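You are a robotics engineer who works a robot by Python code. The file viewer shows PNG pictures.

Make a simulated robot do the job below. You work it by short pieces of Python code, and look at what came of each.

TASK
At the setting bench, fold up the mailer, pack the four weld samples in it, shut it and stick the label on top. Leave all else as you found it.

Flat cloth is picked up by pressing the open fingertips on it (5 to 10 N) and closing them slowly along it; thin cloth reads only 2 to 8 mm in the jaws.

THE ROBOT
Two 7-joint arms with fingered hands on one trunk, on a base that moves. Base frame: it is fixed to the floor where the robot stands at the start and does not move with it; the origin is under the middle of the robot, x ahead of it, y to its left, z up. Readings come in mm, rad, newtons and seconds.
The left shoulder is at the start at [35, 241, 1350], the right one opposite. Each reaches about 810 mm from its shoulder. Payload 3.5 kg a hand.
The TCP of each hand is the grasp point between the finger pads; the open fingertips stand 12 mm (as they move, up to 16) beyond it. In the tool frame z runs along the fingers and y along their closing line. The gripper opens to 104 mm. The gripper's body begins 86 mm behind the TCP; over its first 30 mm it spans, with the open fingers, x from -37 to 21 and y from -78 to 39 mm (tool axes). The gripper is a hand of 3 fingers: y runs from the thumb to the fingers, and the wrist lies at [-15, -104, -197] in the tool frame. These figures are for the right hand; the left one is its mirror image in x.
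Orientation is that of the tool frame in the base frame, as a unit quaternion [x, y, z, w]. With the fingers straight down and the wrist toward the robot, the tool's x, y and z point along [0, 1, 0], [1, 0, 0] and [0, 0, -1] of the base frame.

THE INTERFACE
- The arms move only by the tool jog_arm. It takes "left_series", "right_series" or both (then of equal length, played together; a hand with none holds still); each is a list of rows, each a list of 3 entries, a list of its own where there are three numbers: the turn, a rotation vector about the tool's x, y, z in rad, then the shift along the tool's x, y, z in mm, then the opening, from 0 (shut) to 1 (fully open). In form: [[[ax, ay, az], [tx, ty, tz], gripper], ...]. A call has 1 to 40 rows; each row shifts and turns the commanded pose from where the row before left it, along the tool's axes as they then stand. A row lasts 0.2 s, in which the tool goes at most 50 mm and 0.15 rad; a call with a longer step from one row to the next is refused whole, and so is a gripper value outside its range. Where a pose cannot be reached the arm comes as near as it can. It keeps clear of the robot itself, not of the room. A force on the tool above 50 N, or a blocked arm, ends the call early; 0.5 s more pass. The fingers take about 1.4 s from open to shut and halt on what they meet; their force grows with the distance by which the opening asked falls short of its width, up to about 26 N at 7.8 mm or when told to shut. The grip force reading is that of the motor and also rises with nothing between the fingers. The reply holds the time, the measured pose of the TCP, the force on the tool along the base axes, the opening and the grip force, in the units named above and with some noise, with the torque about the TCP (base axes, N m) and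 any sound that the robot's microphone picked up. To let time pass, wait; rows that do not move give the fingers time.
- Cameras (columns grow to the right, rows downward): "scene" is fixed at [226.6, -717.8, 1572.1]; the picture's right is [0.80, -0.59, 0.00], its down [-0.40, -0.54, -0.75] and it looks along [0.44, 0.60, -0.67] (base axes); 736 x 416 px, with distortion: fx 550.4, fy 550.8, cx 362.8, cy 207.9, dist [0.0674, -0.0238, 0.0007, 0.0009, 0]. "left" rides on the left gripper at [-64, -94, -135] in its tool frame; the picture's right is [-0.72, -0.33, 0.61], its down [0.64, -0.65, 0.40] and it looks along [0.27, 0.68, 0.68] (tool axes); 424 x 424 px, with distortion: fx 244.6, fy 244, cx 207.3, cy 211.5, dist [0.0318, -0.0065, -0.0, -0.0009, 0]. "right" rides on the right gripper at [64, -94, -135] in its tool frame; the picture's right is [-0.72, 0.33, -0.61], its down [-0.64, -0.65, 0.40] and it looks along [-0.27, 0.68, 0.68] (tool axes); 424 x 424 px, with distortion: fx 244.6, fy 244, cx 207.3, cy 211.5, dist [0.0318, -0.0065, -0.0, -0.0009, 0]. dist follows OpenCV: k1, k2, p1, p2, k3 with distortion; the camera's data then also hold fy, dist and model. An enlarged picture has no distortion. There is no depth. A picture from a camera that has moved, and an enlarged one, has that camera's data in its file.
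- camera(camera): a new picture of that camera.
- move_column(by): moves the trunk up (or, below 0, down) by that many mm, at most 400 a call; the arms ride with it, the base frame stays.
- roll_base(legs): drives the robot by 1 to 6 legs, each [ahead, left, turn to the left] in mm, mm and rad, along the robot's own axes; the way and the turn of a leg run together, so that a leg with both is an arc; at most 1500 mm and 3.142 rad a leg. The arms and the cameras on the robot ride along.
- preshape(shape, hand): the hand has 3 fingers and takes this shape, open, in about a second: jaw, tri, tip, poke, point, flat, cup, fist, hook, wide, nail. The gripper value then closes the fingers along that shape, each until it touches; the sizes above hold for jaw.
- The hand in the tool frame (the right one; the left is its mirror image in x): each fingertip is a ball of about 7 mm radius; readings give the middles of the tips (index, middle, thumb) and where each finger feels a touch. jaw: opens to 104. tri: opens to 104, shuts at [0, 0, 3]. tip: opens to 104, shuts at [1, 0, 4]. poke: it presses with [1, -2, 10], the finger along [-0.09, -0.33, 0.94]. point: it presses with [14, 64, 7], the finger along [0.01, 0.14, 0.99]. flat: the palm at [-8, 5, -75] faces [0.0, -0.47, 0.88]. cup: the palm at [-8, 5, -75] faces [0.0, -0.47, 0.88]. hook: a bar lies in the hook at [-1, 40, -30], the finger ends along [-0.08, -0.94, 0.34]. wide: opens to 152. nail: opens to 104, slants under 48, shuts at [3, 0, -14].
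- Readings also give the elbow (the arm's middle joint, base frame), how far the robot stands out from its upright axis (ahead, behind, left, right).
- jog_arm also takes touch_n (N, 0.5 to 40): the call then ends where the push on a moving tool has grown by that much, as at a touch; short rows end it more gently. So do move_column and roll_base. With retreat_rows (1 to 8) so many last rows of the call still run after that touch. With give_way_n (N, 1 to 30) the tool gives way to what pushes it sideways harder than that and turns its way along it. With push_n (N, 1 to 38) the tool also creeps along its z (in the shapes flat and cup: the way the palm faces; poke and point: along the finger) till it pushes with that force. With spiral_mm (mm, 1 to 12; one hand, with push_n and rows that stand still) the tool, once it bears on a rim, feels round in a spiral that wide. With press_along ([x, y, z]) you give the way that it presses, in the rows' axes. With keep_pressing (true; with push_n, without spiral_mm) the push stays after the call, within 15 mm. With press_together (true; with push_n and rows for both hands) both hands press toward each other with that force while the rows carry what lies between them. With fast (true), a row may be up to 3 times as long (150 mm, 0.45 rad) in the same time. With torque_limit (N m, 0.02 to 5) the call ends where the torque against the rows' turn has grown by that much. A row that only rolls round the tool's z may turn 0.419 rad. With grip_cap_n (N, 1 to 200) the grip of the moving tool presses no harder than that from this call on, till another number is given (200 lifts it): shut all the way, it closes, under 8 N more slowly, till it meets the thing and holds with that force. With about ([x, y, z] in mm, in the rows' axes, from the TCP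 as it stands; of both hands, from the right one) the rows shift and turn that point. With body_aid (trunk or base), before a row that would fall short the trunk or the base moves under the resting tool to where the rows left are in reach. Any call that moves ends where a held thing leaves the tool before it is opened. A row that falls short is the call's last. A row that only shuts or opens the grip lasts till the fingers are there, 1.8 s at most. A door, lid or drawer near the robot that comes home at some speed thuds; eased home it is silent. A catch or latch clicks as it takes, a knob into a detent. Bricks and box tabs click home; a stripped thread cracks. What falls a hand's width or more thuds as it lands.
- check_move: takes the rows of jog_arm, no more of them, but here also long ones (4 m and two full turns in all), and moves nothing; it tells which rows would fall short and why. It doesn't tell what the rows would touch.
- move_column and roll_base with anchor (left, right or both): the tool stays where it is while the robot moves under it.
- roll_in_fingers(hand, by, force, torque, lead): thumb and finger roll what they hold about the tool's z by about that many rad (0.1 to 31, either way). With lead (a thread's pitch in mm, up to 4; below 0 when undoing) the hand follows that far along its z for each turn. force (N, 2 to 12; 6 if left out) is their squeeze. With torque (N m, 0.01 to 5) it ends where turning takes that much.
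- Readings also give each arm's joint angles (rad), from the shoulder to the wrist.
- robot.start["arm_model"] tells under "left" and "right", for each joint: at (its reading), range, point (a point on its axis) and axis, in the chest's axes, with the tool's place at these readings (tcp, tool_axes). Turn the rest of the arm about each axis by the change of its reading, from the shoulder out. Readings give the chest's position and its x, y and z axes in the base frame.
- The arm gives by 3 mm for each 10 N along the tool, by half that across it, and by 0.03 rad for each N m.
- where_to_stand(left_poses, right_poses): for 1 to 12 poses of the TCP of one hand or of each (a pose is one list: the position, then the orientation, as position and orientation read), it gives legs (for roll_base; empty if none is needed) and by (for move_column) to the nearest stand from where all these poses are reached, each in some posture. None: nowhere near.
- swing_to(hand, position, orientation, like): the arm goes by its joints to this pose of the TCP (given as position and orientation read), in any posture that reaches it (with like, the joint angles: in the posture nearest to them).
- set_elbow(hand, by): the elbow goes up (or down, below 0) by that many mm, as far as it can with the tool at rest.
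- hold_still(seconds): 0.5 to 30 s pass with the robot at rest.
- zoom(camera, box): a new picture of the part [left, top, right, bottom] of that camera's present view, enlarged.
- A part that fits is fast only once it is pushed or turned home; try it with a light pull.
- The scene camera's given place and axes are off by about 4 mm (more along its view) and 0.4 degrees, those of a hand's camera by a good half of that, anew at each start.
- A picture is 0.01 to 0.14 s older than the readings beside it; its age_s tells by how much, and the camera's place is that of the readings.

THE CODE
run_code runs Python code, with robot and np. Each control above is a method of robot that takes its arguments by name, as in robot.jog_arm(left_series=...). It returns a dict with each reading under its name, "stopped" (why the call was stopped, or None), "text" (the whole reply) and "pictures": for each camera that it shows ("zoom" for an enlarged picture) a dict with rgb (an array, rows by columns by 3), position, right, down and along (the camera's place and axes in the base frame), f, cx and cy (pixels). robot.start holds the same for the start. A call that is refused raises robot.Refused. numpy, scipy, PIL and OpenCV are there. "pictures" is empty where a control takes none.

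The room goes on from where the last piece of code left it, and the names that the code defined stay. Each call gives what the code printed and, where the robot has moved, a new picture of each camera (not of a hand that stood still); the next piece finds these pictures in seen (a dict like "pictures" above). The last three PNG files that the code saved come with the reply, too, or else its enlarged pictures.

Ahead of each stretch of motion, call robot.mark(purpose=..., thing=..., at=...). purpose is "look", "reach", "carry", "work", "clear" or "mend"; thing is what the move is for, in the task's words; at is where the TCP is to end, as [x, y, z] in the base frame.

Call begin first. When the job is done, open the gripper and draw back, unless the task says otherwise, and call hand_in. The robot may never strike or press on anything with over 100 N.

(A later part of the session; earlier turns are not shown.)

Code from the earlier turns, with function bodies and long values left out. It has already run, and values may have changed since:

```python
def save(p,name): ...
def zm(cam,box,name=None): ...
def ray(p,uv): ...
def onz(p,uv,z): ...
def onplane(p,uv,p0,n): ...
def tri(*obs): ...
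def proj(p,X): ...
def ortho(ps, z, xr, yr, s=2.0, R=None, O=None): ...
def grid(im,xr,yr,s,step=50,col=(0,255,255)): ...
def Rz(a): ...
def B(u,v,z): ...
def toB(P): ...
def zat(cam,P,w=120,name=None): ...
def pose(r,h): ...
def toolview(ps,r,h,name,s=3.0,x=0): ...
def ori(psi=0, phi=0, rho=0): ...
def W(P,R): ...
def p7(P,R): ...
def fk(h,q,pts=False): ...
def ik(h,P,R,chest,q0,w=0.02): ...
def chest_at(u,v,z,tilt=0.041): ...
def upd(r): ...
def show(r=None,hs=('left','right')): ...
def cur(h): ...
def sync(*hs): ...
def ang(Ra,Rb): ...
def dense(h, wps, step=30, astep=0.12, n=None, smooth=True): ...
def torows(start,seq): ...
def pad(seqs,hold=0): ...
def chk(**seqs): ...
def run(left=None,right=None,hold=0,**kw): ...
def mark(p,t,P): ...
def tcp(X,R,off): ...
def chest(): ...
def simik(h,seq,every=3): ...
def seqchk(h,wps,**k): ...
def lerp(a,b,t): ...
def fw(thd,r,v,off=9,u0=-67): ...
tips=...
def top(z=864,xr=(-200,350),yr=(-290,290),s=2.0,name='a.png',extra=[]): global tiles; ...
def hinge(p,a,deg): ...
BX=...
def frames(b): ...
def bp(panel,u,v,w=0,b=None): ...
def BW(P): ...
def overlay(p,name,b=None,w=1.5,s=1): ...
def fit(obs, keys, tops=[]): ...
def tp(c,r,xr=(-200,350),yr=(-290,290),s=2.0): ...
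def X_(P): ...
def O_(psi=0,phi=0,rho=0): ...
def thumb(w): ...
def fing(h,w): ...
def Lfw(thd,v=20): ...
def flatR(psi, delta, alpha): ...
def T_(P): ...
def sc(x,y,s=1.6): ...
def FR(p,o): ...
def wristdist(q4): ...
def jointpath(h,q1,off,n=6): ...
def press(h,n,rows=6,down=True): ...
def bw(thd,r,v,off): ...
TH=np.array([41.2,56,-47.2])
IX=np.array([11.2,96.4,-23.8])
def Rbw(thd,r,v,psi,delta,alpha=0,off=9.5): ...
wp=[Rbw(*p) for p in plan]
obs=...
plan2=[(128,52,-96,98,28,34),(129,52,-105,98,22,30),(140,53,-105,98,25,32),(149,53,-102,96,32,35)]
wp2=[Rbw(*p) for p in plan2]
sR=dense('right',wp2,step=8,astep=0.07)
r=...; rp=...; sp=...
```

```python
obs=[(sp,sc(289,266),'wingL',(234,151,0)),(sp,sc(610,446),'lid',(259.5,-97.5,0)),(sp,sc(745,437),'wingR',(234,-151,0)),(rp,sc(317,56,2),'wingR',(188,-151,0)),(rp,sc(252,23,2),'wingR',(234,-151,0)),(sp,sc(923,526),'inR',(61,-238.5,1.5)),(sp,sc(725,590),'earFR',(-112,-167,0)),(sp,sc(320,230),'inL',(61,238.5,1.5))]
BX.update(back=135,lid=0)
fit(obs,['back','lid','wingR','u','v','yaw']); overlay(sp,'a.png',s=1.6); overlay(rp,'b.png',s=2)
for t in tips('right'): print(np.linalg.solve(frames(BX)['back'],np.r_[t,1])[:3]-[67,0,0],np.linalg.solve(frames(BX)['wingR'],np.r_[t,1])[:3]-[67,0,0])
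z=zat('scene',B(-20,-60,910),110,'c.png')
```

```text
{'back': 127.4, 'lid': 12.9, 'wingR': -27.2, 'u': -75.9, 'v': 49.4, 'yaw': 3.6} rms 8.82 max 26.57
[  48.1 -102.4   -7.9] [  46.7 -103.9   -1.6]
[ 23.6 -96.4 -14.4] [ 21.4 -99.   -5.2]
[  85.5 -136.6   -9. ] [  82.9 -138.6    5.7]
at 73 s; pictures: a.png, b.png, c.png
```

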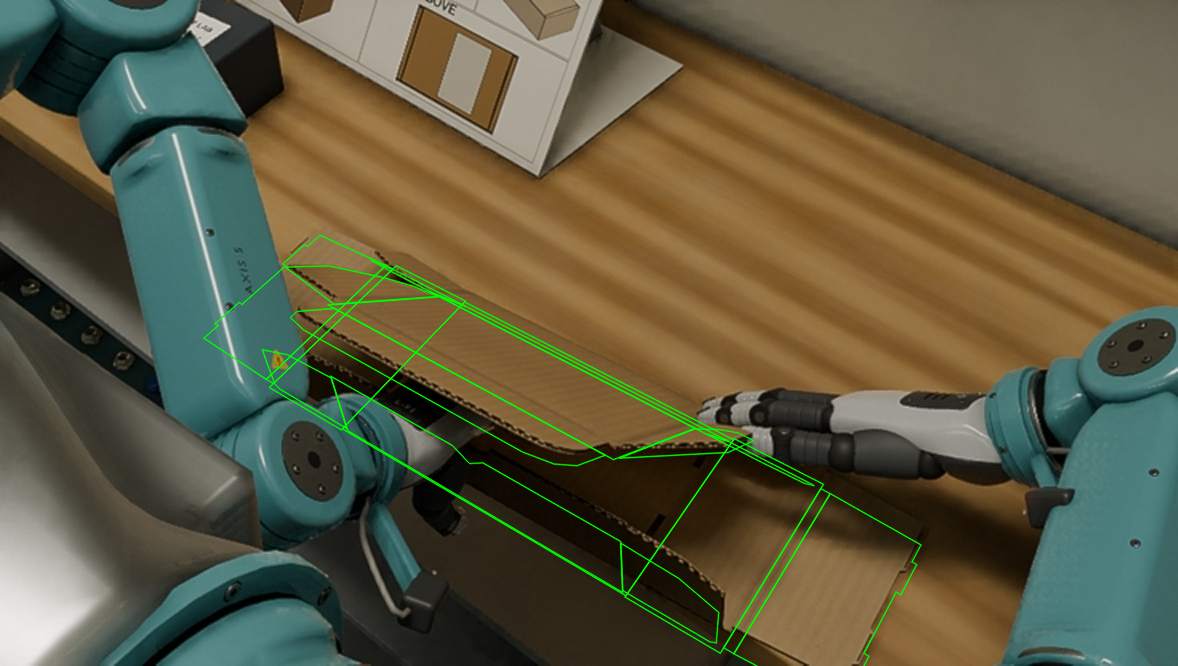

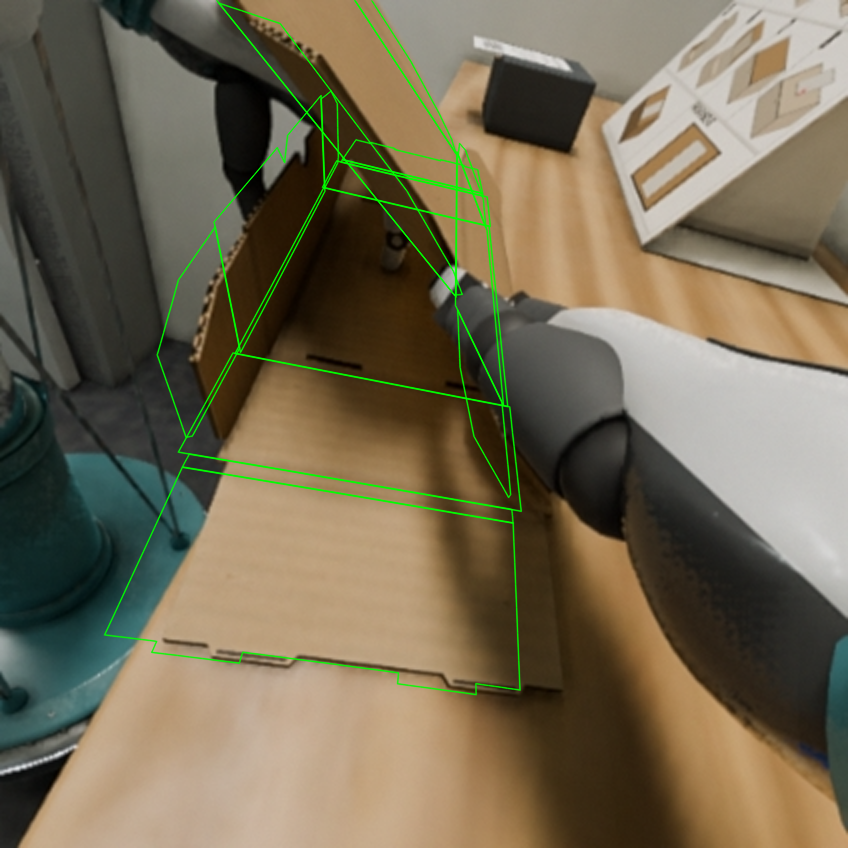

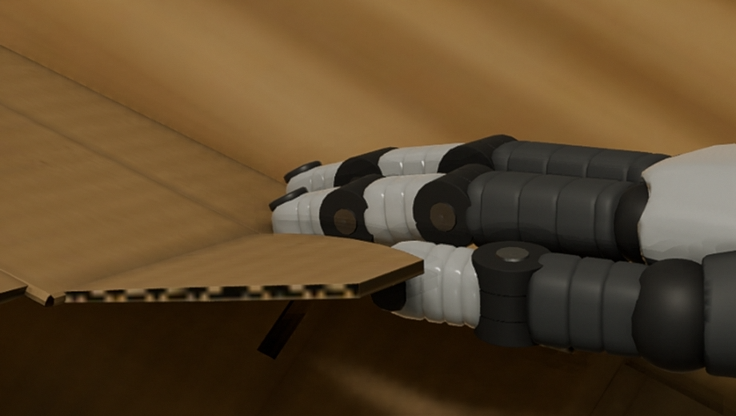

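```python
BX.update(u=-65.6,v=52.4,yaw=4.5,back=135,lid=0,wingR=-10)
obs=[(sp,sc(289,266),'wingL',(234,151,0)),(z,(50,298),'lid',(259.5,-97.5,0)),(z,(358,291),'wingR',(234,-151,0)),(z,(422,267),'wingR',(188,-151,0)),(rp,sc(318,57,2),'wingR',(234,-151,0)),(sp,sc(378,254),'earBL',(112,167,0))]
fit(obs,['back','lid','wingR','earBL']); overlay(sp,'a.png',s=1.6); overlay(rp,'b.png',s=2); overlay(z,'c.png',s=1.5)
for t in tips('right'): print(np.linalg.solve(frames(BX)['back'],np.r_[t,1])[:3]-[67,0,0],np.linalg.solve(frames(BX)['wingR'],np.r_[t,1])[:3]-[67,0,0])
```

```text
{'back': 139.3, 'lid': -2.5, 'wingR': -26.6, 'earBL': -7.1} rms 0.93 max 2.36
[  54.7 -105.3   -9.7] [  55.1 -109.    -5.5]
[ 29.3 -99.7 -11.1] [  29.8 -105.1  -10.3]
[  91.5 -139.1  -18.2] [  92.2 -142.3    3.5]
at 73 s; pictures: a.png, b.png, c.png
```

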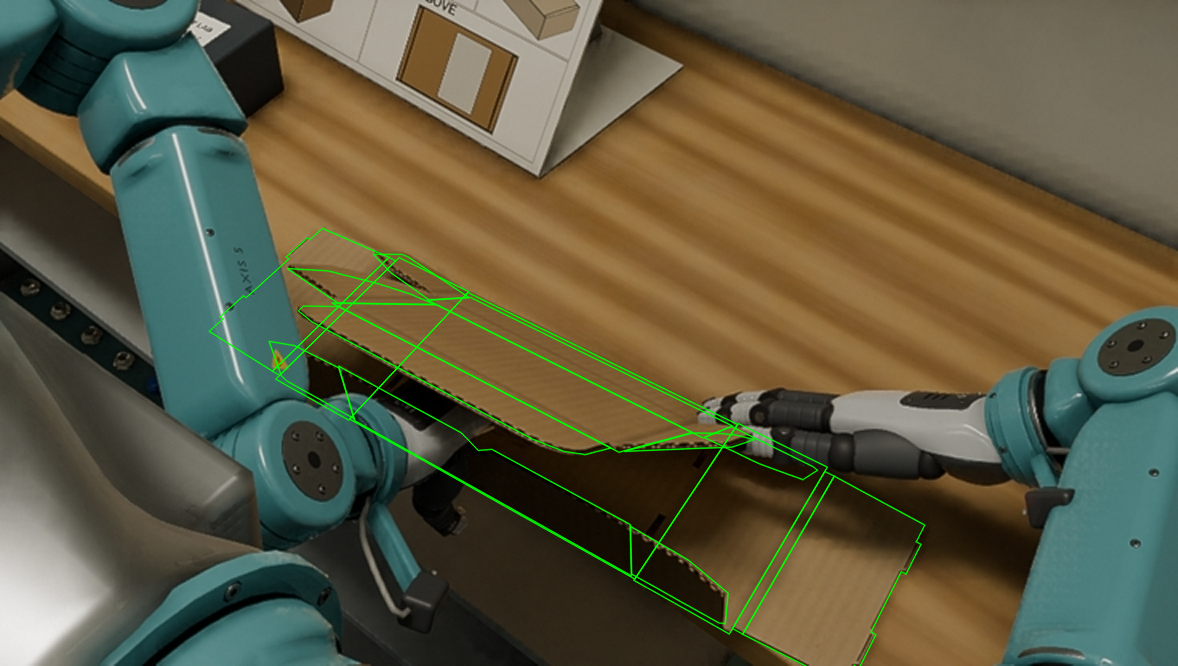

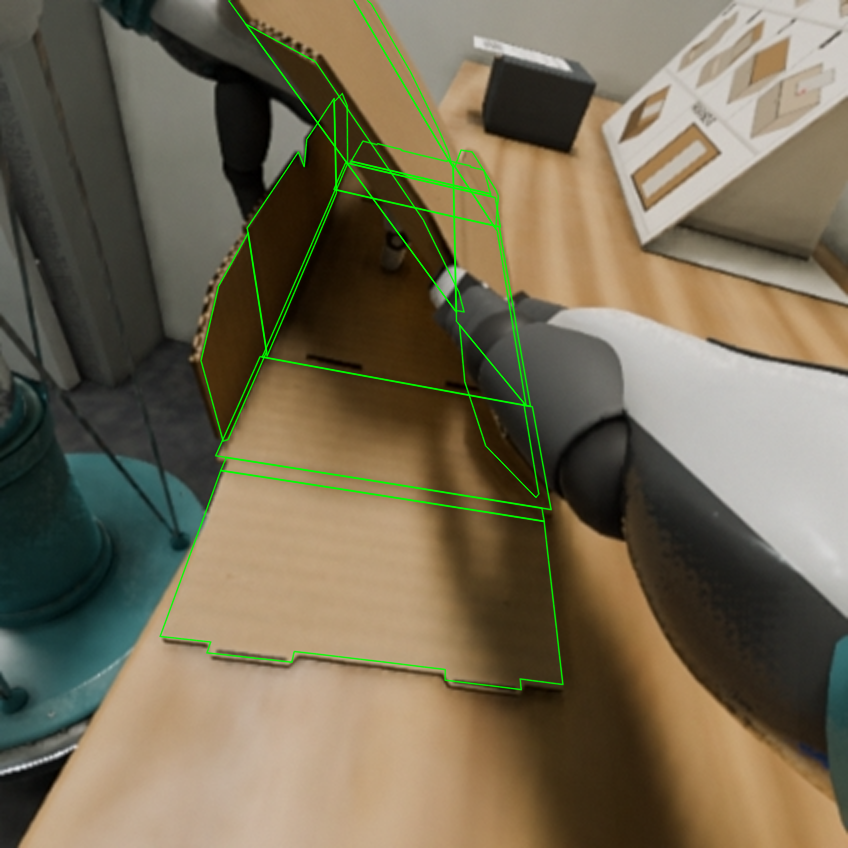

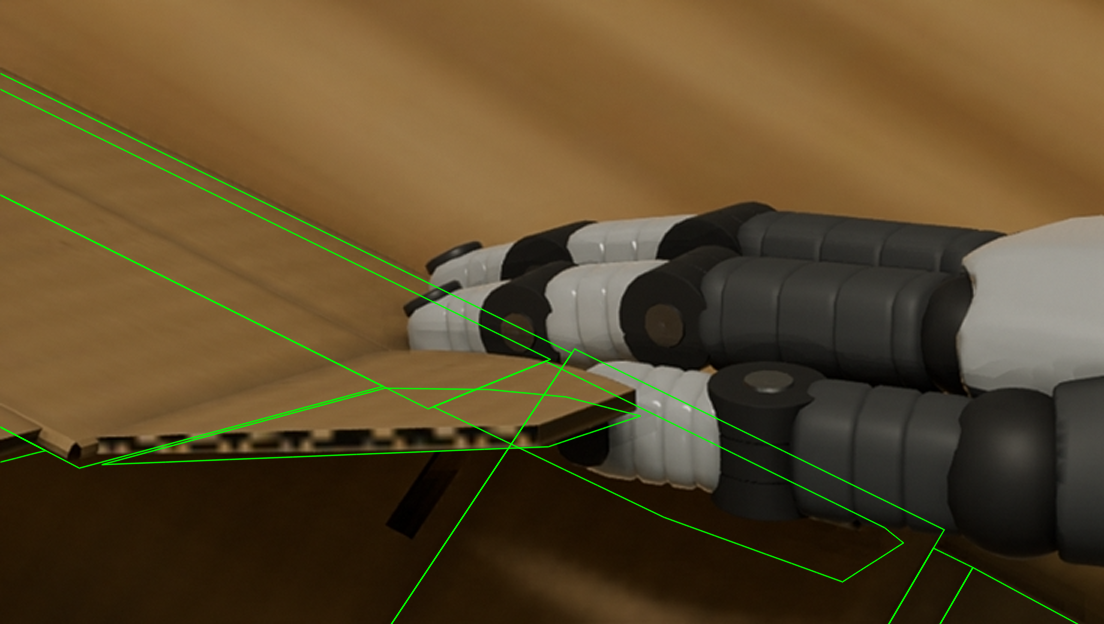

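```python
plan2=[(149,53,-107,97,28,35),(156,53,-106,96,29,35)]
wp2=[Rbw(*p) for p in plan2]
sR=dense('right',wp2,step=5,astep=0.05)
mark('work','mailer back wall',wp2[-1][0])
r=run(right=sR,hold=3); show(); print(tips('right'),r['right_fingertips'])
BX.update(back=143,lid=-8,wingR=0)
sp=zm('scene',[200,140,560,416]); overlay(sp,'a.png',s=1.6)
rp=robot.camera(camera='right')['pictures']['right']; overlay(rp,'b.png',s=2)
for t in tips('right'): print(np.linalg.solve(frames(BX)['back'],np.r_[t,1])[:3]-[67,0,0])
```

```text
t 74.6 stopped: None
left P [-115.1   57.1  865. ] z [ 0.29  0.02 -0.96] y [0.95 0.06 0.29] F [-4.3  1.2 29.7] T [ 0.4  -1.14  0.13] w 57.3 g 0.0
   elbow [-159.7  286.1 1146.1] q [ 1.37  0.01 -2.17  1.95  0.3  -1.77  2.27]
right P [ -50.  -140.5  865.4] z [-0.47  0.18 -0.86] y [0.21 0.97 0.09] F [ 9.4 -0.1  7.6] T [ 0.82  0.15 -0.75] w 95.6 g 0.1
   elbow [-241.5 -292.  1048.1] q [ 0.77  0.45 -0.43  1.    1.47 -1.73 -1.04]
   > left_mean force: [-4.91, 0.57, 31.38]
   > left_still pressing with: 30
   > left_touch: [-, [10.1, 35.1, 11.7], -]
   > right_mean force: [9.09, 2.46, 6.26]
   > right_touch: [[13.5, 96.1, -21.7], [-10.3, 104.5, -15.5], [46.3, 61.2, -47.9]]
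   > right joints allow a turn about the tool's z of: [3.491, -0.349]
[[-27.2 -48.7 902.9]
 [ -9.2 -41.8 887.6]
 [-52.8 -89.8 931.6]] [[11.5, 97.6, -26.4], [-10.6, 106.7, -20.4], [42.1, 54.9, -46.7]]
[  54.3 -103.8  -11. ]
[ 30.3 -98.3 -10. ]
[  94.5 -142.8  -16.7]
at 75 s; pictures: scene, right, a.png, b.png
```

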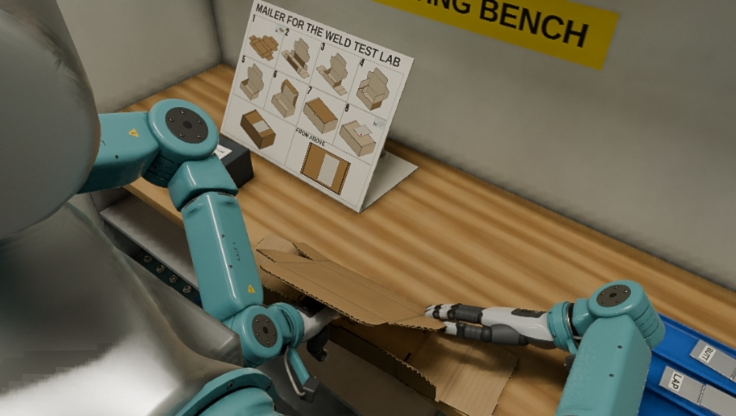

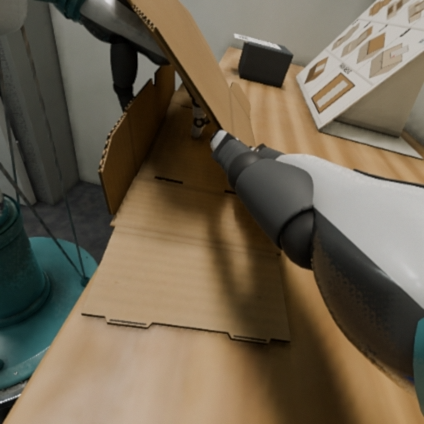

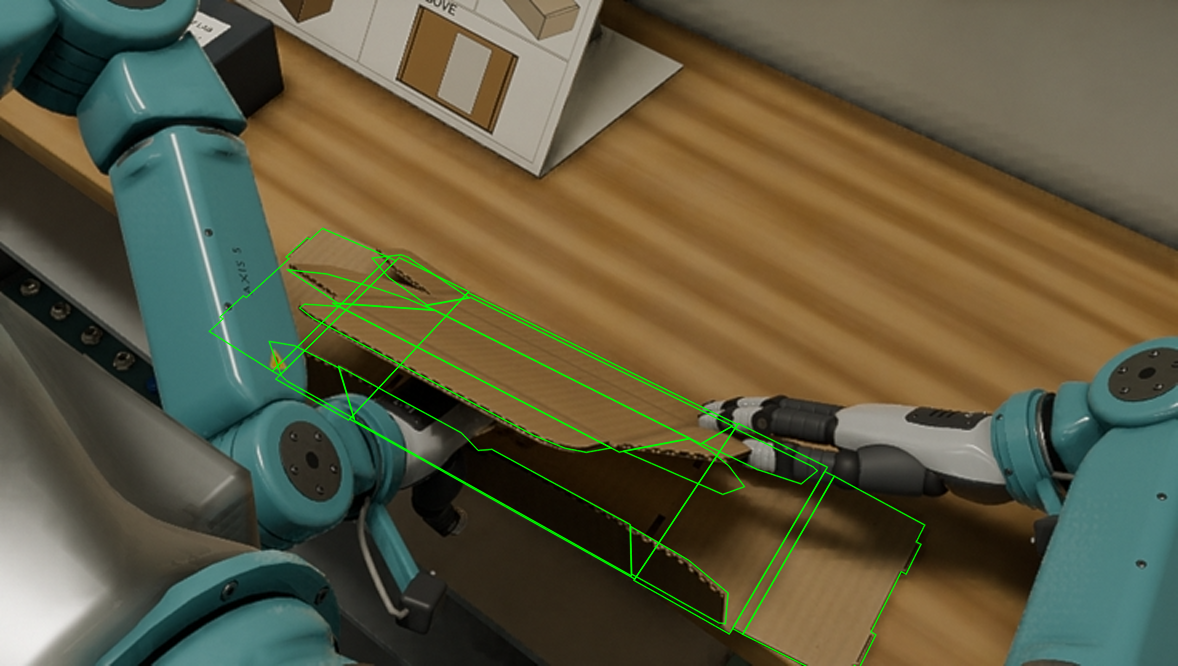

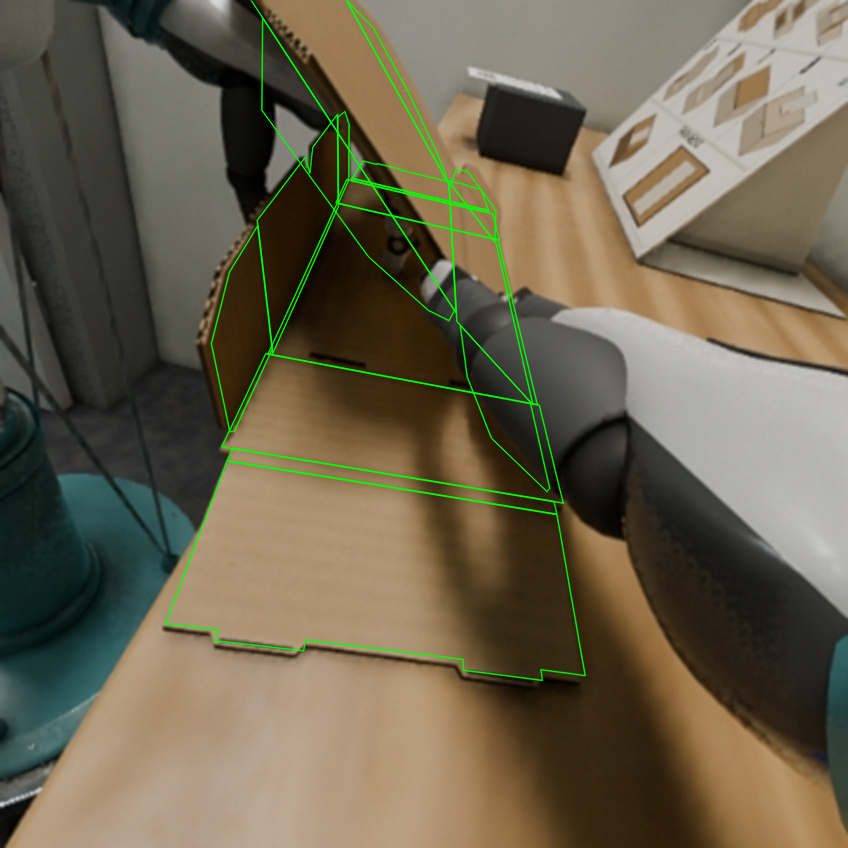

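```python
r=upd(robot.hold_still(seconds=4)); print([l for l in r['text'].split('\n') if 'right_mean' in l])
plan3=[(146,53,-109,96,26,30),(128,53,-110,96,22,22),(105,53,-111,93,21,10),(84,52,-112,90,21,0),(72,50,-120,88,22,0),(68,44,-140,87,24,0),(64,36,-152,86,26,0)]
wp3=[Rbw(*p) for p in plan3]
sR=dense('right',wp3,step=14,astep=0.08)
r=chk(right=sR); simik('right',sR,3)
if 'fall short' not in r['text']:
    mark('reach','mailer ear',wp3[-1][0])
    r=run(right=sR,hold=2); show(); print(tips('right'),r['right_fingertips'])
    BX.update(back=82,lid=0,wingR=0,earBL=0)
    sp=zm('scene',[260,120,620,416]); overlay(sp,'a.png',s=1.6)
    rp=robot.camera(camera='right')['pictures']['right']; overlay(rp,'b.png',s=2)
```

```text
['right_mean force: [7.66, 3.67, 8.18]']
check 12 rows: every row is in reach
right fingertips at the last pose, as now bent (base frame): [[685.0, -390.0, 891.0], [703.0, -374.0, 889.0], [674.0, -436.0, 906.0]]
0 [ -45.3 -145.1  860.3] [ 0.8   0.43 -0.45  0.93  1.47 -1.74 -1.15] elb [-236.5 -289.  1053.5] wr [  40.7 -282.1 1014.8] 0.0 0.0
3 [ -11.5 -140.8  861.9] [ 0.9   0.38 -0.44  0.73  1.48 -1.72 -1.44] elb [-214.4 -274.3 1070.4] wr [  59.1 -289.9 1012.8] 0.0 0.0
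6 [  27.2 -137.6  863.3] [ 0.95  0.36 -0.42  0.65  1.48 -1.63 -1.67] elb [-204.1 -268.1 1080.6] wr [  68.  -292.2 1019.7] 0.0 0.0
9 [  50.7 -156.   854.8] [ 1.    0.36 -0.42  0.53  1.45 -1.56 -1.79] elb [-195.9 -267.4 1092.4] wr [  71.1 -307.4 1018.2] 0.0 0.0
11 [  49.3 -181.2  846.7] [ 0.98  0.39 -0.43  0.54  1.43 -1.54 -1.79] elb [-200.2 -277.5 1091.9] wr [  65.7 -324.2 1017.8] 0.0 0.0
t 82.6 stopped: None
left P [-115.3   57.   864.6] z [ 0.29  0.02 -0.96] y [0.96 0.06 0.29] F [-4.7  3.  29.6] T [ 0.36 -1.1   0.17] w 57.8 g 0.0
   elbow [-159.7  286.1 1146.1] q [ 1.37  0.01 -2.17  1.95  0.3  -1.77  2.27]
right P [  48.4 -180.4  846.6] z [ 0.    0.21 -0.98] y [-0.01  0.98  0.21] F [-0.2  0.2 -0.4] T [ 0.03 -0.02 -0.02] w 95.7 g 0.0
   elbow [-201.2 -279.6 1085.3] q [ 0.97  0.39 -0.4   0.57  1.41 -1.55 -1.78]
   > left_mean force: [-5.56, 1.45, 29.8]
   > left_still pressing with: 30
   > left_touch: [-, [9.5, 35.8, 11.3], -]
   > right_mean force: [-0.05, -0.16, 0.06]
   > right joints allow a turn about the tool's z of: [3.84, 0.0]
[[  35.7  -91.3  889.6]
 [  58.3  -80.8  887.6]
 [   7.7 -135.7  904.4]] [[11.7, 96.2, -23.5], [-11.0, 105.8, -19.3], [40.0, 56.1, -47.3]]
at 83 s; pictures: scene, right, a.png, b.png
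```

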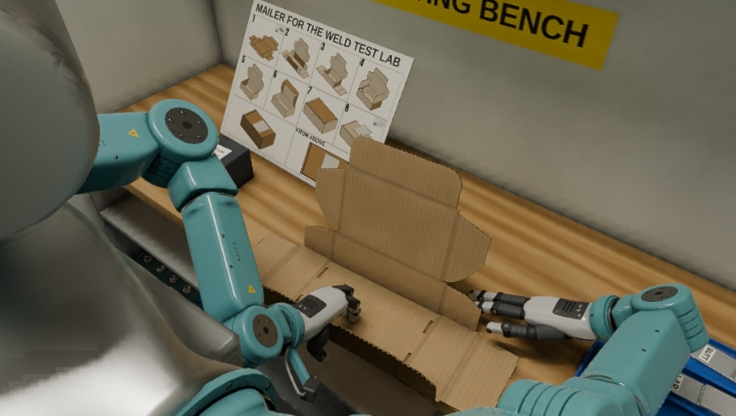

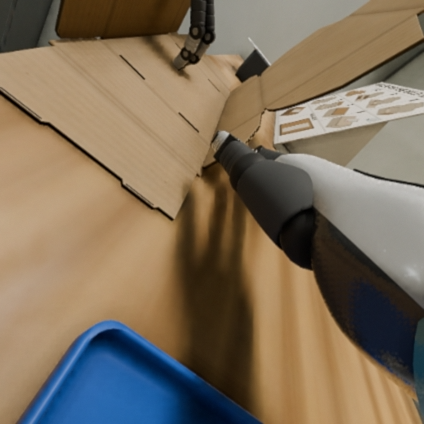

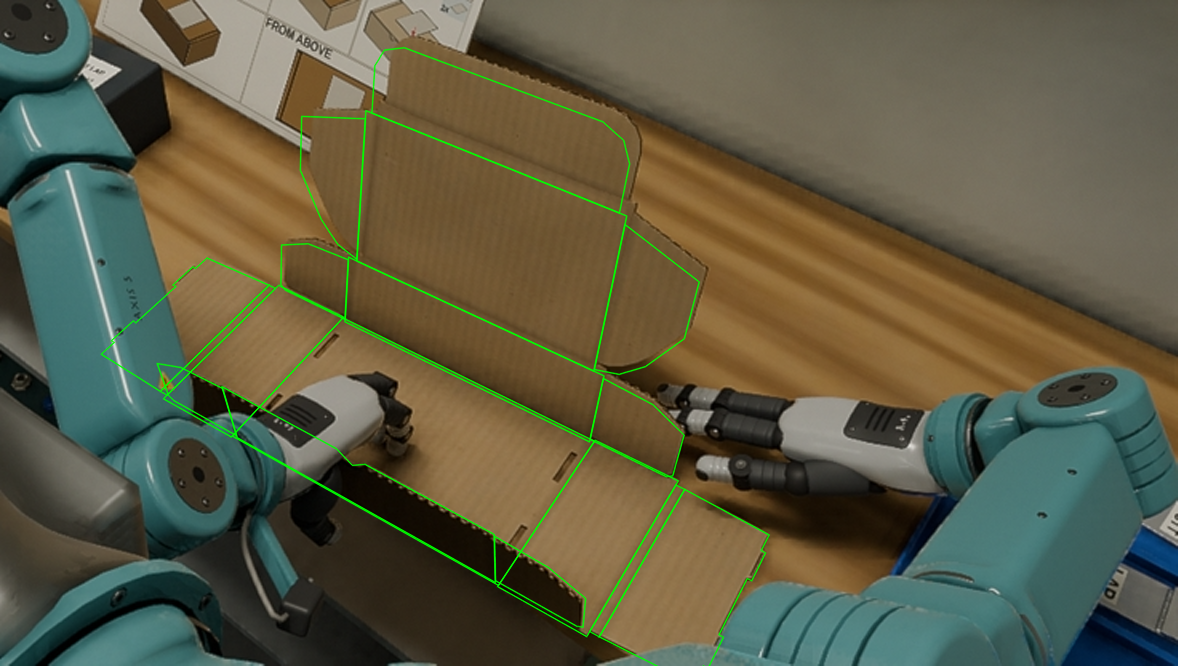

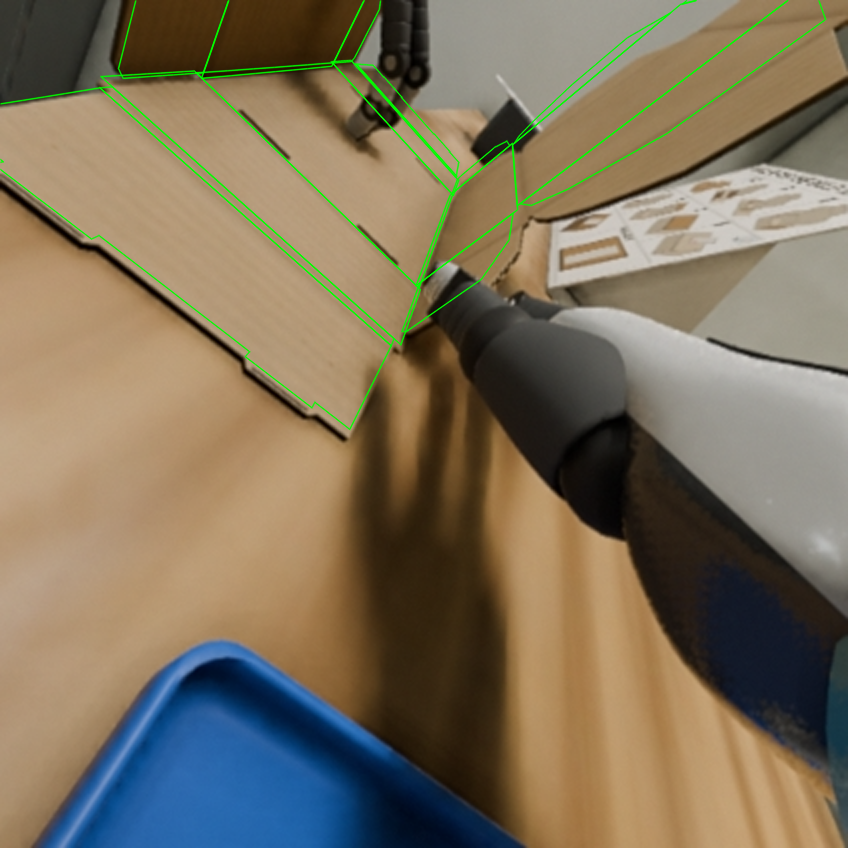

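```python
obs=[(sp,sc(316,110),'wingL',(234,151,0)),(sp,sc(706,268),'wingR',(234,-151,0)),(sp,sc(688,327),'wingR',(188,-151,0)),(sp,sc(634,204),'lid',(259.5,-97.5,0)),(sp,sc(686,429),'earBR',(112,-167,0)),(sp,sc(598,368),'lid',(131,-97.5,0)),(sp,sc(285,241),'earBL',(112,167,0)),(rp,sc(531,219,2),'lid',(131,-97.5,0))]
fit(obs,['back','lid','wingR','earBL','earBR']); overlay(sp,'a.png',s=1.6)
z=zm('scene',[400,250,510,330]); overlay(z,'b.png',s=1.5)
z2=zm('right',[170,60,310,200]); overlay(z2,'c.png',s=2)
```

```text
{'back': 76.3, 'lid': 2.0, 'wingR': -0.8, 'earBL': 0.6, 'earBR': 0.0} rms 1.11 max 2.22
at 83 s; pictures: a.png, b.png, c.png
```

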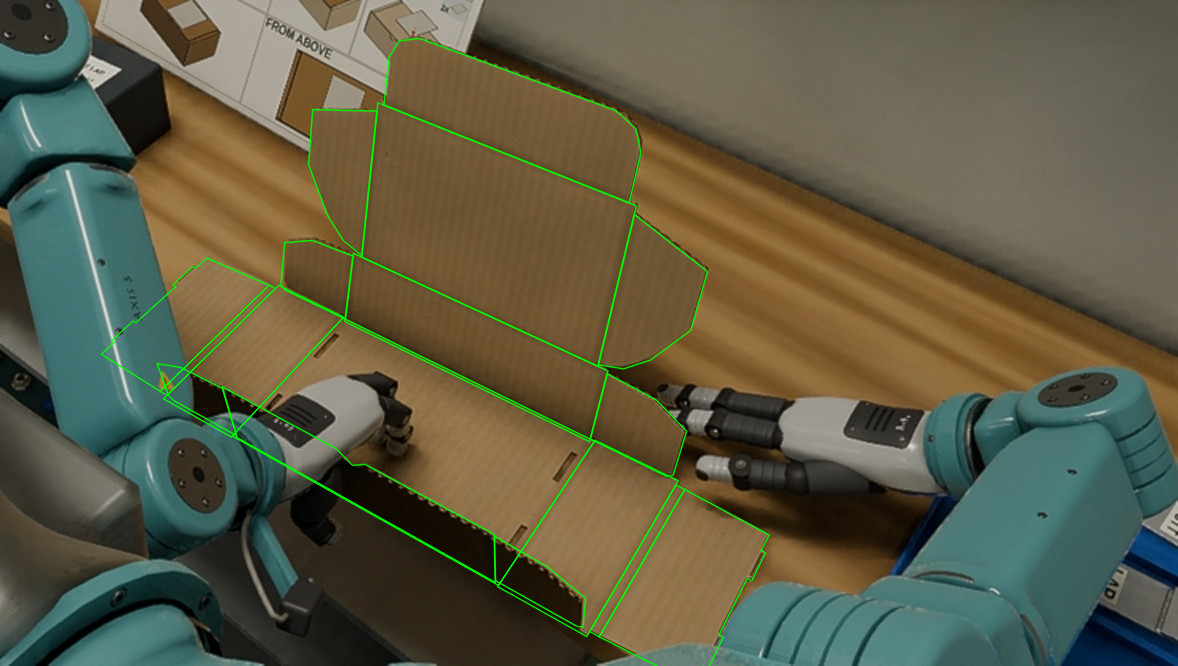

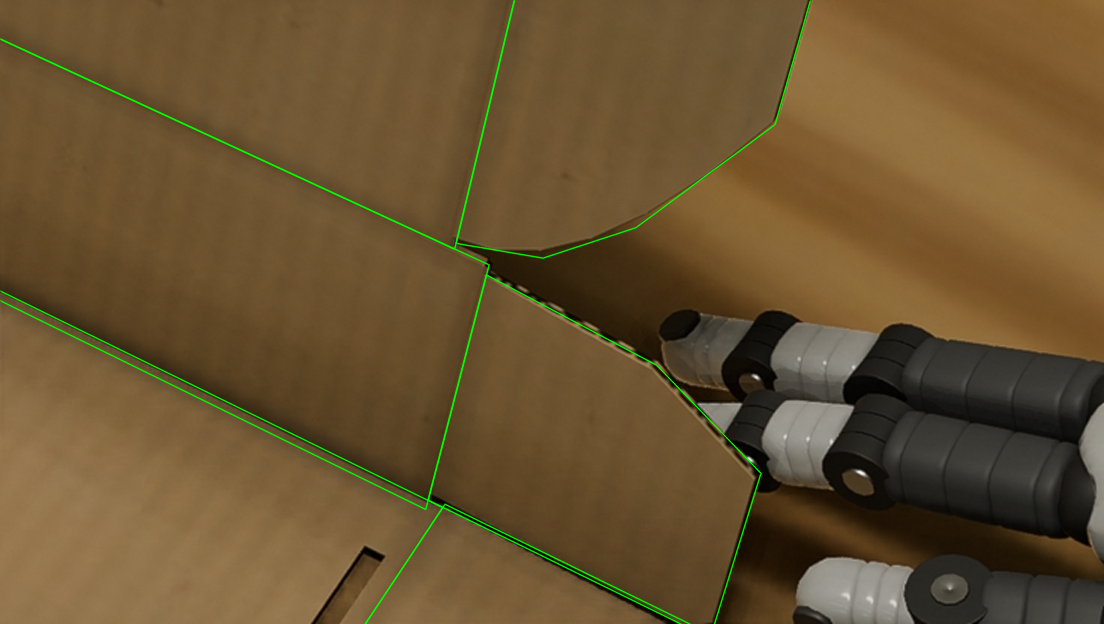

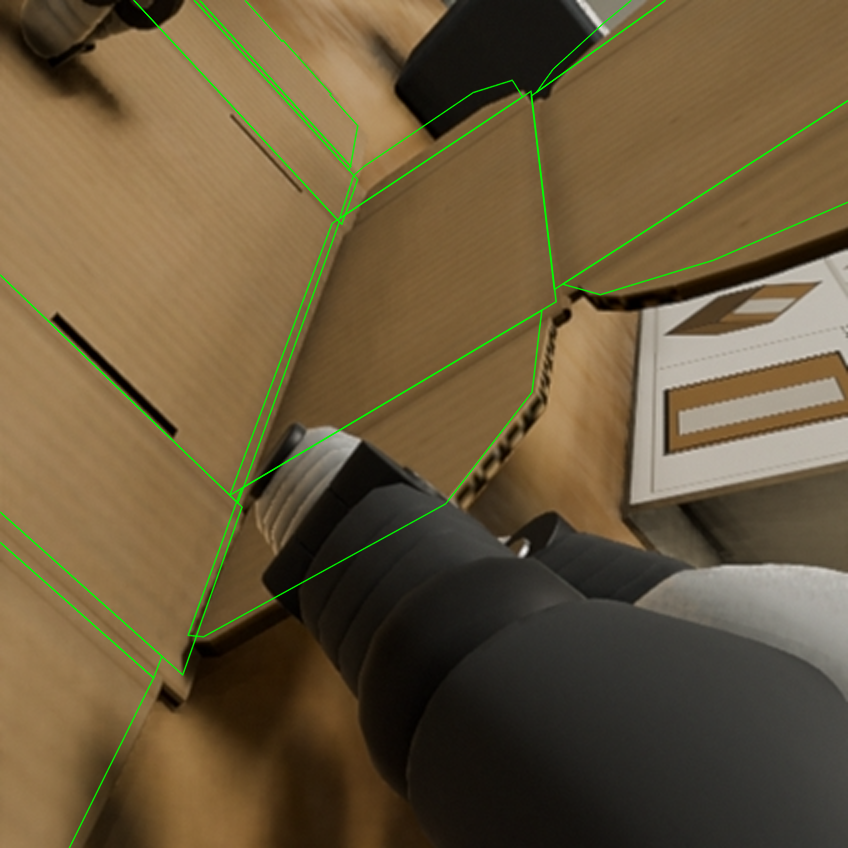

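```python
MID=np.array([-10.6,105.8,-19.3])
def onpanel(panel,uv,R,tipsT,ref,b,off=9.3):
    # TCP so that tool point ref lies over uv of the panel and the nearest tip is off from its outer face
    F=frames(b)[panel]; n=-F[:3,2]
    X=(F@np.array([uv[0],uv[1],0,1.]))[:3]
    P=X-R@ref
    dmin=min((R@(t-ref))@n for t in tipsT)
    return P+n*(off-dmin)
def RearB(e,rr,psi,delta,h=27,ref=None):
    b=dict(BX); b['earBR']=e; R=flatR(psi+BX['yaw'],delta,0)
    t=min(1,max(0,(e-40)/50)); ref=IX*(1-t)+MID*t
    return (onpanel('earBR',(67+h,-105-rr),R,[IX,MID],ref,b),R,None)
plan=[(0,48,87,26),(15,48,89,27),(30,47,90,28),(50,45,90,29),(70,41,88,30),(90,38,86,31),(108,42,84,32),(124,46,82,33),(138,48,82,34),(148,48,82,34)]
wp=[RearB(*p) for p in plan]
for p,w in zip(plan,wp):
    b=dict(BX); b.update(earBR=p[0]); F=np.linalg.inv(frames(b)['earBR']); Fb=np.linalg.inv(frames(b)['floor'])
    f=lambda o,F=F:(F@np.r_[w[0]+w[1]@np.array(o),1])[:3]-[67,-105,0]
    g=lambda o:(Fb@np.r_[w[0]+w[1]@np.array(o),1])[:3]
    print(p[0],'ix',f(IX),'mid',f(MID),'knuckle',f([-11,28,-68]),'| box mid',g(MID),'kn',g([-11,28,-68]),'th',g(TH))
sR=dense('right',wp,step=9,astep=0.08)
r=chk(right=sR); simik('right',sR,4)
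```

```text
0 ix [ 27.  -48.   -9.3] mid [ 29.9 -39.  -31.5] knuckle [  59.5 -125.2  -20.1] | box mid [ 104.7 -144.    21.6] kn [ 100.6 -230.2   53. ] th [  50.2 -195.8   38.5]
15 ix [ 27.  -48.   -9.3] mid [ 29.7 -32.9 -28. ] knuckle [  61.4 -118.   -41.6] | box mid [  92.  -144.1   24.4] kn [  90.9 -229.7   57.4] th [  39.3 -197.4   42.3]
30 ix [ 27.  -47.   -9.3] mid [ 29.4 -27.4 -23.2] knuckle [  63. -105.  -59.] | box mid [  80.2 -140.3   27.1] kn [  80.6 -225.4   61.5] th [  28.4 -194.2   45.9]
50 ix [ 26.5 -49.6  -9.3] mid [ 28.8 -26.5 -15.7] knuckle [ 63.8 -87.  -75.2] | box mid [  64.  -134.    30.4] kn [  64.4 -218.5   66.3] th [  12.2 -187.6   50.2]
70 ix [ 25.7 -55.4 -10.3] mid [ 27.9 -31.4  -9.3] knuckle [ 63.6 -70.7 -84.2] | box mid [  48.  -124.5   33.3] kn [  45.5 -208.3   70.7] th [  -5.6 -175.8   54. ]
90 ix [ 24.9 -60.6 -17.6] mid [ 27.  -38.   -9.3] knuckle [ 63.5 -52.5 -92.3] | box mid [  36.5 -114.3   35.2] kn [  31.1 -197.3   74.1] th [ -18.9 -163.4   56.9]
108 ix [ 25.  -61.5 -23.5] mid [ 27.  -42.   -9.3] knuckle [ 64.2 -33.3 -92.8] | box mid [  31.8 -100.9   36.4] kn [  23.6 -182.9   76.7] th [ -25.2 -147.6   58.9]
124 ix [ 25.1 -61.5 -27.7] mid [ 27.  -46.   -9.3] knuckle [ 64.9 -17.7 -88. ] | box mid [ 31.3 -87.   36.5] kn [  20.3 -168.    78.2] th [ -27.2 -131.3   60. ]
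138 ix [ 25.3 -58.6 -30.9] mid [ 27.  -48.   -9.3] knuckle [ 66.3  -2.3 -78.5] | box mid [ 35.5 -75.6  35.5] kn [  24.6 -155.8   78.6] th [ -23.  -119.5   59.8]
148 ix [ 25.3 -54.7 -32.4] mid [ 27.  -48.   -9.3] knuckle [ 66.3   9.1 -69.5] | box mid [ 41.  -69.2  34.1] kn [  30.2 -149.5   77.3] th [ -17.5 -113.1   58.5]
check 16 rows: every row is in reach
right fingertips at the last pose, as now bent (base frame): [[589.0, -344.0, 899.0], [610.0, -329.0, 895.0], [571.0, -391.0, 919.0]]
0 [  42.  -182.7  842.1] [ 0.95  0.4  -0.4   0.58  1.42 -1.56 -1.79] elb [-205.8 -280.2 1085.3] wr [  60.9 -325.4 1013.3] 0.0 0.0
4 [  10.2 -179.4  855.1] [ 0.78  0.49 -0.39  0.98  1.43 -1.6  -1.6 ] elb [-242.9 -306.1 1057.5] wr [  35.9 -312.6 1032.9] 0.0 0.0
8 [ -21.7 -166.7  862.6] [ 0.62  0.56 -0.36  1.31  1.42 -1.55 -1.39] elb [-281.3 -325.  1036.9] wr [  -3.  -295.7 1044.4] 0.0 0.0
12 [ -43.2 -140.5  868.8] [ 0.52  0.57 -0.35  1.54  1.35 -1.49 -1.18] elb [-304.3 -328.8 1024.2] wr [ -33.9 -263.7 1055.3] 0.0 0.0
15 [ -36.2 -116.7  868.9] [ 0.55  0.52 -0.4   1.54  1.29 -1.47 -1.12] elb [-294.1 -315.1 1021.7] wr [ -28.3 -235.4 1058.4] 0.0 0.0
at 83 s; pictures: scene
```

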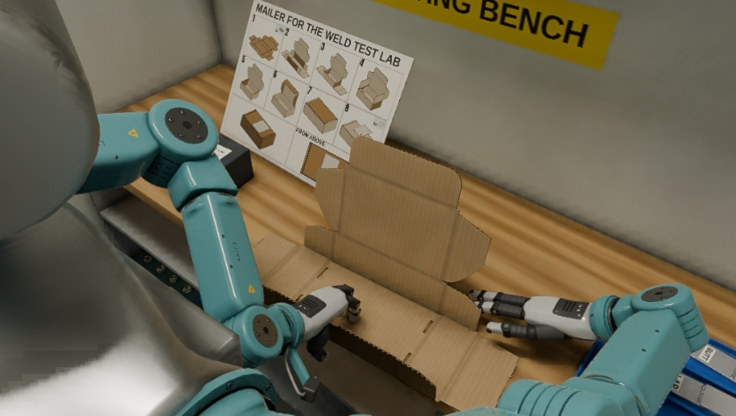

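```python
plan=[(0,47,87,26),(15,47,89,27),(30,45,90,28),(50,42,90,29),(70,38,88,30),(90,38,86,31),(108,42,84,32),(124,46,82,33),(138,48,82,34),(150,48,82,34)]
wp=[RearB(*p) for p in plan]
sR=dense('right',wp,step=9,astep=0.08)
mark('work','mailer ear',wp[-1][0])
r=run(right=sR,hold=6); show(); print(tips('right'),r['right_fingertips'])
BX.update(earBR=143)
sp=zm('scene',[360,220,540,340]); overlay(sp,'a.png',s=1.6)
rp=robot.camera(camera='right')['pictures']['right']; overlay(rp,'b.png',s=2)
```

```text
t 87.3 stopped: None
left P [-117.4   57.2  864.2] z [ 0.29  0.02 -0.96] y [0.95 0.06 0.29] F [-4.7  2.5 32.6] T [ 0.38 -1.12  0.18] w 57.3 g 0.0
   elbow [-159.7  286.1 1146.1] q [ 1.37  0.01 -2.17  1.95  0.3  -1.77  2.27]
right P [ -34.6 -114.7  870.3] z [ 0.01  0.07 -1.  ] y [0.06 1.   0.07] F [-0.3 -0.   0.6] T [ 0.04 -0.02  0.04] w 95.7 g 0.1
   elbow [-289.8 -317.8 1023.7] q [ 0.57  0.54 -0.43  1.54  1.31 -1.44 -1.11]
   > left_mean force: [-5.23, 1.3, 30.01]
   > left_still pressing with: 30
   > left_touch: [-, [10.5, 36.2, 12.2], -]
   > right_mean force: [-0.13, -0.56, 0.23]
   > right_touch: [-, [-14.7, 114.8, -19.0], -]
   > right joints allow a turn about the tool's z of: [2.443, -2.269]
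[[-40.7 -20.4 901.2]
 [-17.7 -10.  897.7]
 [-71.5 -59.7 921.3]] [[11.8, 95.7, -24.2], [-10.5, 107.2, -19.7], [40.0, 56.1, -47.3]]
at 87 s; pictures: scene, right, a.png, b.png
```

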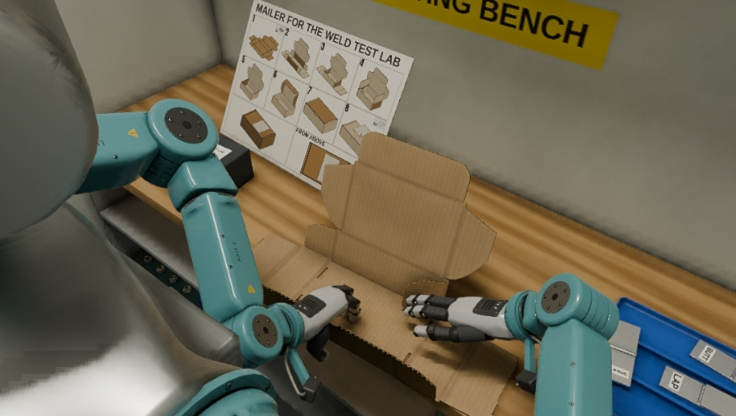

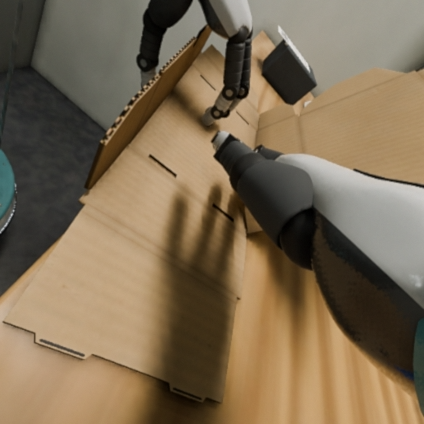

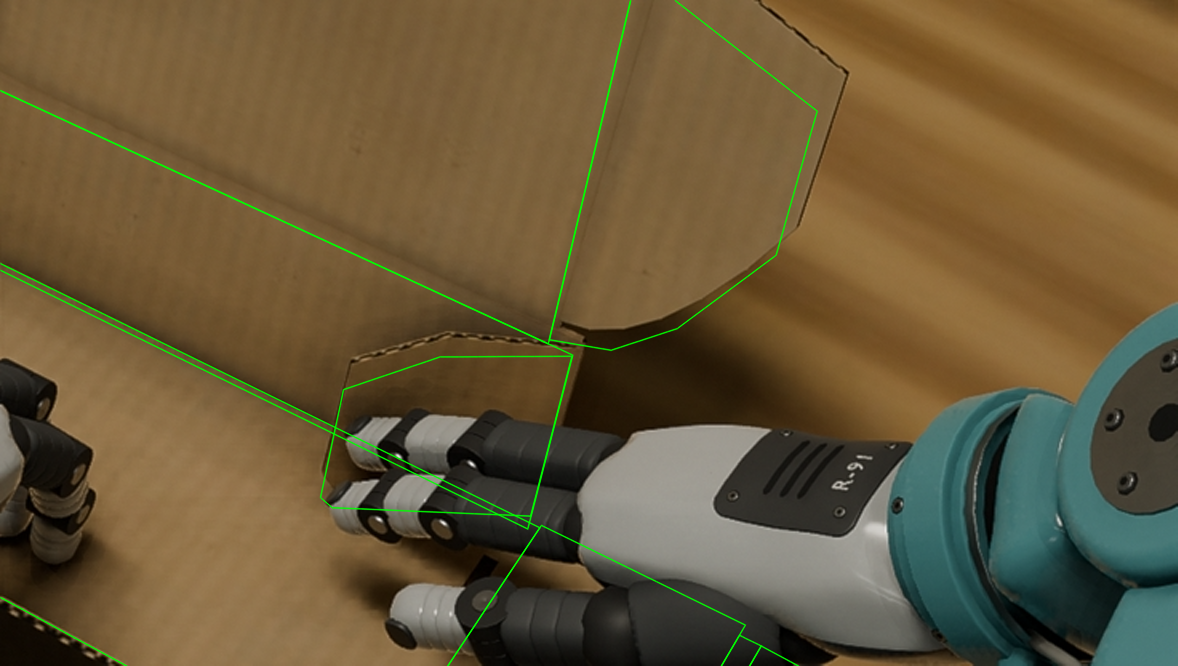

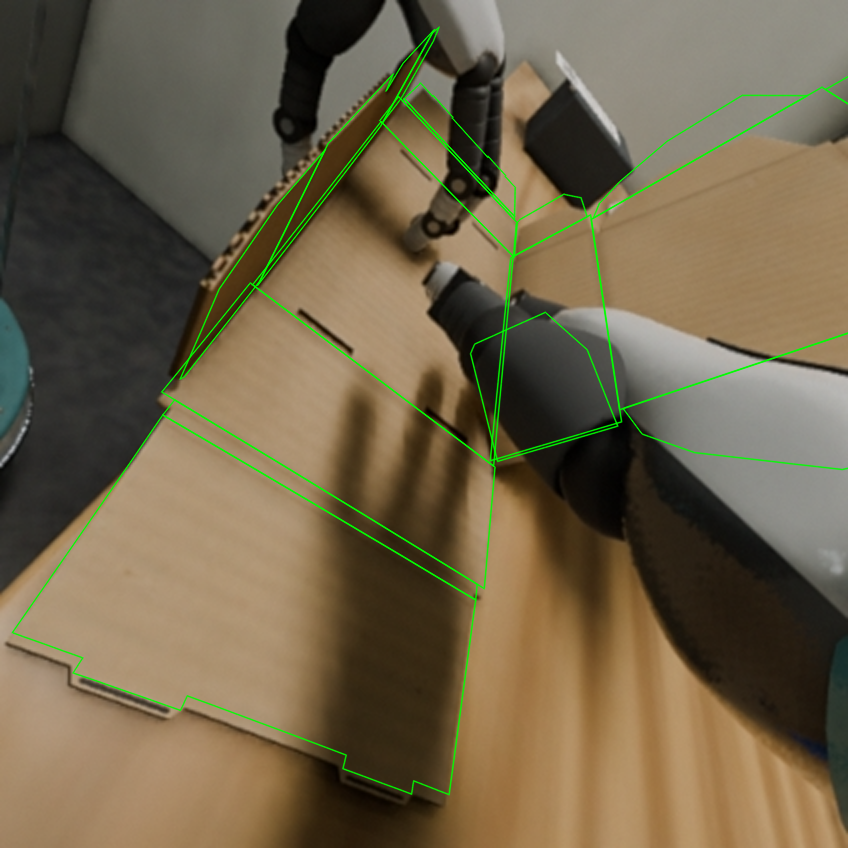

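```python
obs=[(sp,sc(847,73),'wingR',(234,-151,0)),(sp,sc(798,227),'wingR',(188,-151,0)),(sp,sc(562,325),'lid',(131,-97.5,0)),(sp,sc(351,360),'earBR',(112,-167,0)),(sp,sc(447,334),'earBR',(125,-142,0))]
fit(obs,['back','earBR']); overlay(sp,'a.png',s=1.6)
for t in tips('right'): print(np.linalg.solve(frames(BX)['earBR'],np.r_[t,1])[:3]-[67,-105,0])
```

```text
{'back': 68.9, 'earBR': 148.2} rms 0.55 max 0.98
[ 20.  -57.  -34.1]
[ 25.2 -51.9  -9.6]
[ 26.5 -46.2 -86.4]
at 87 s; pictures: a.png
```

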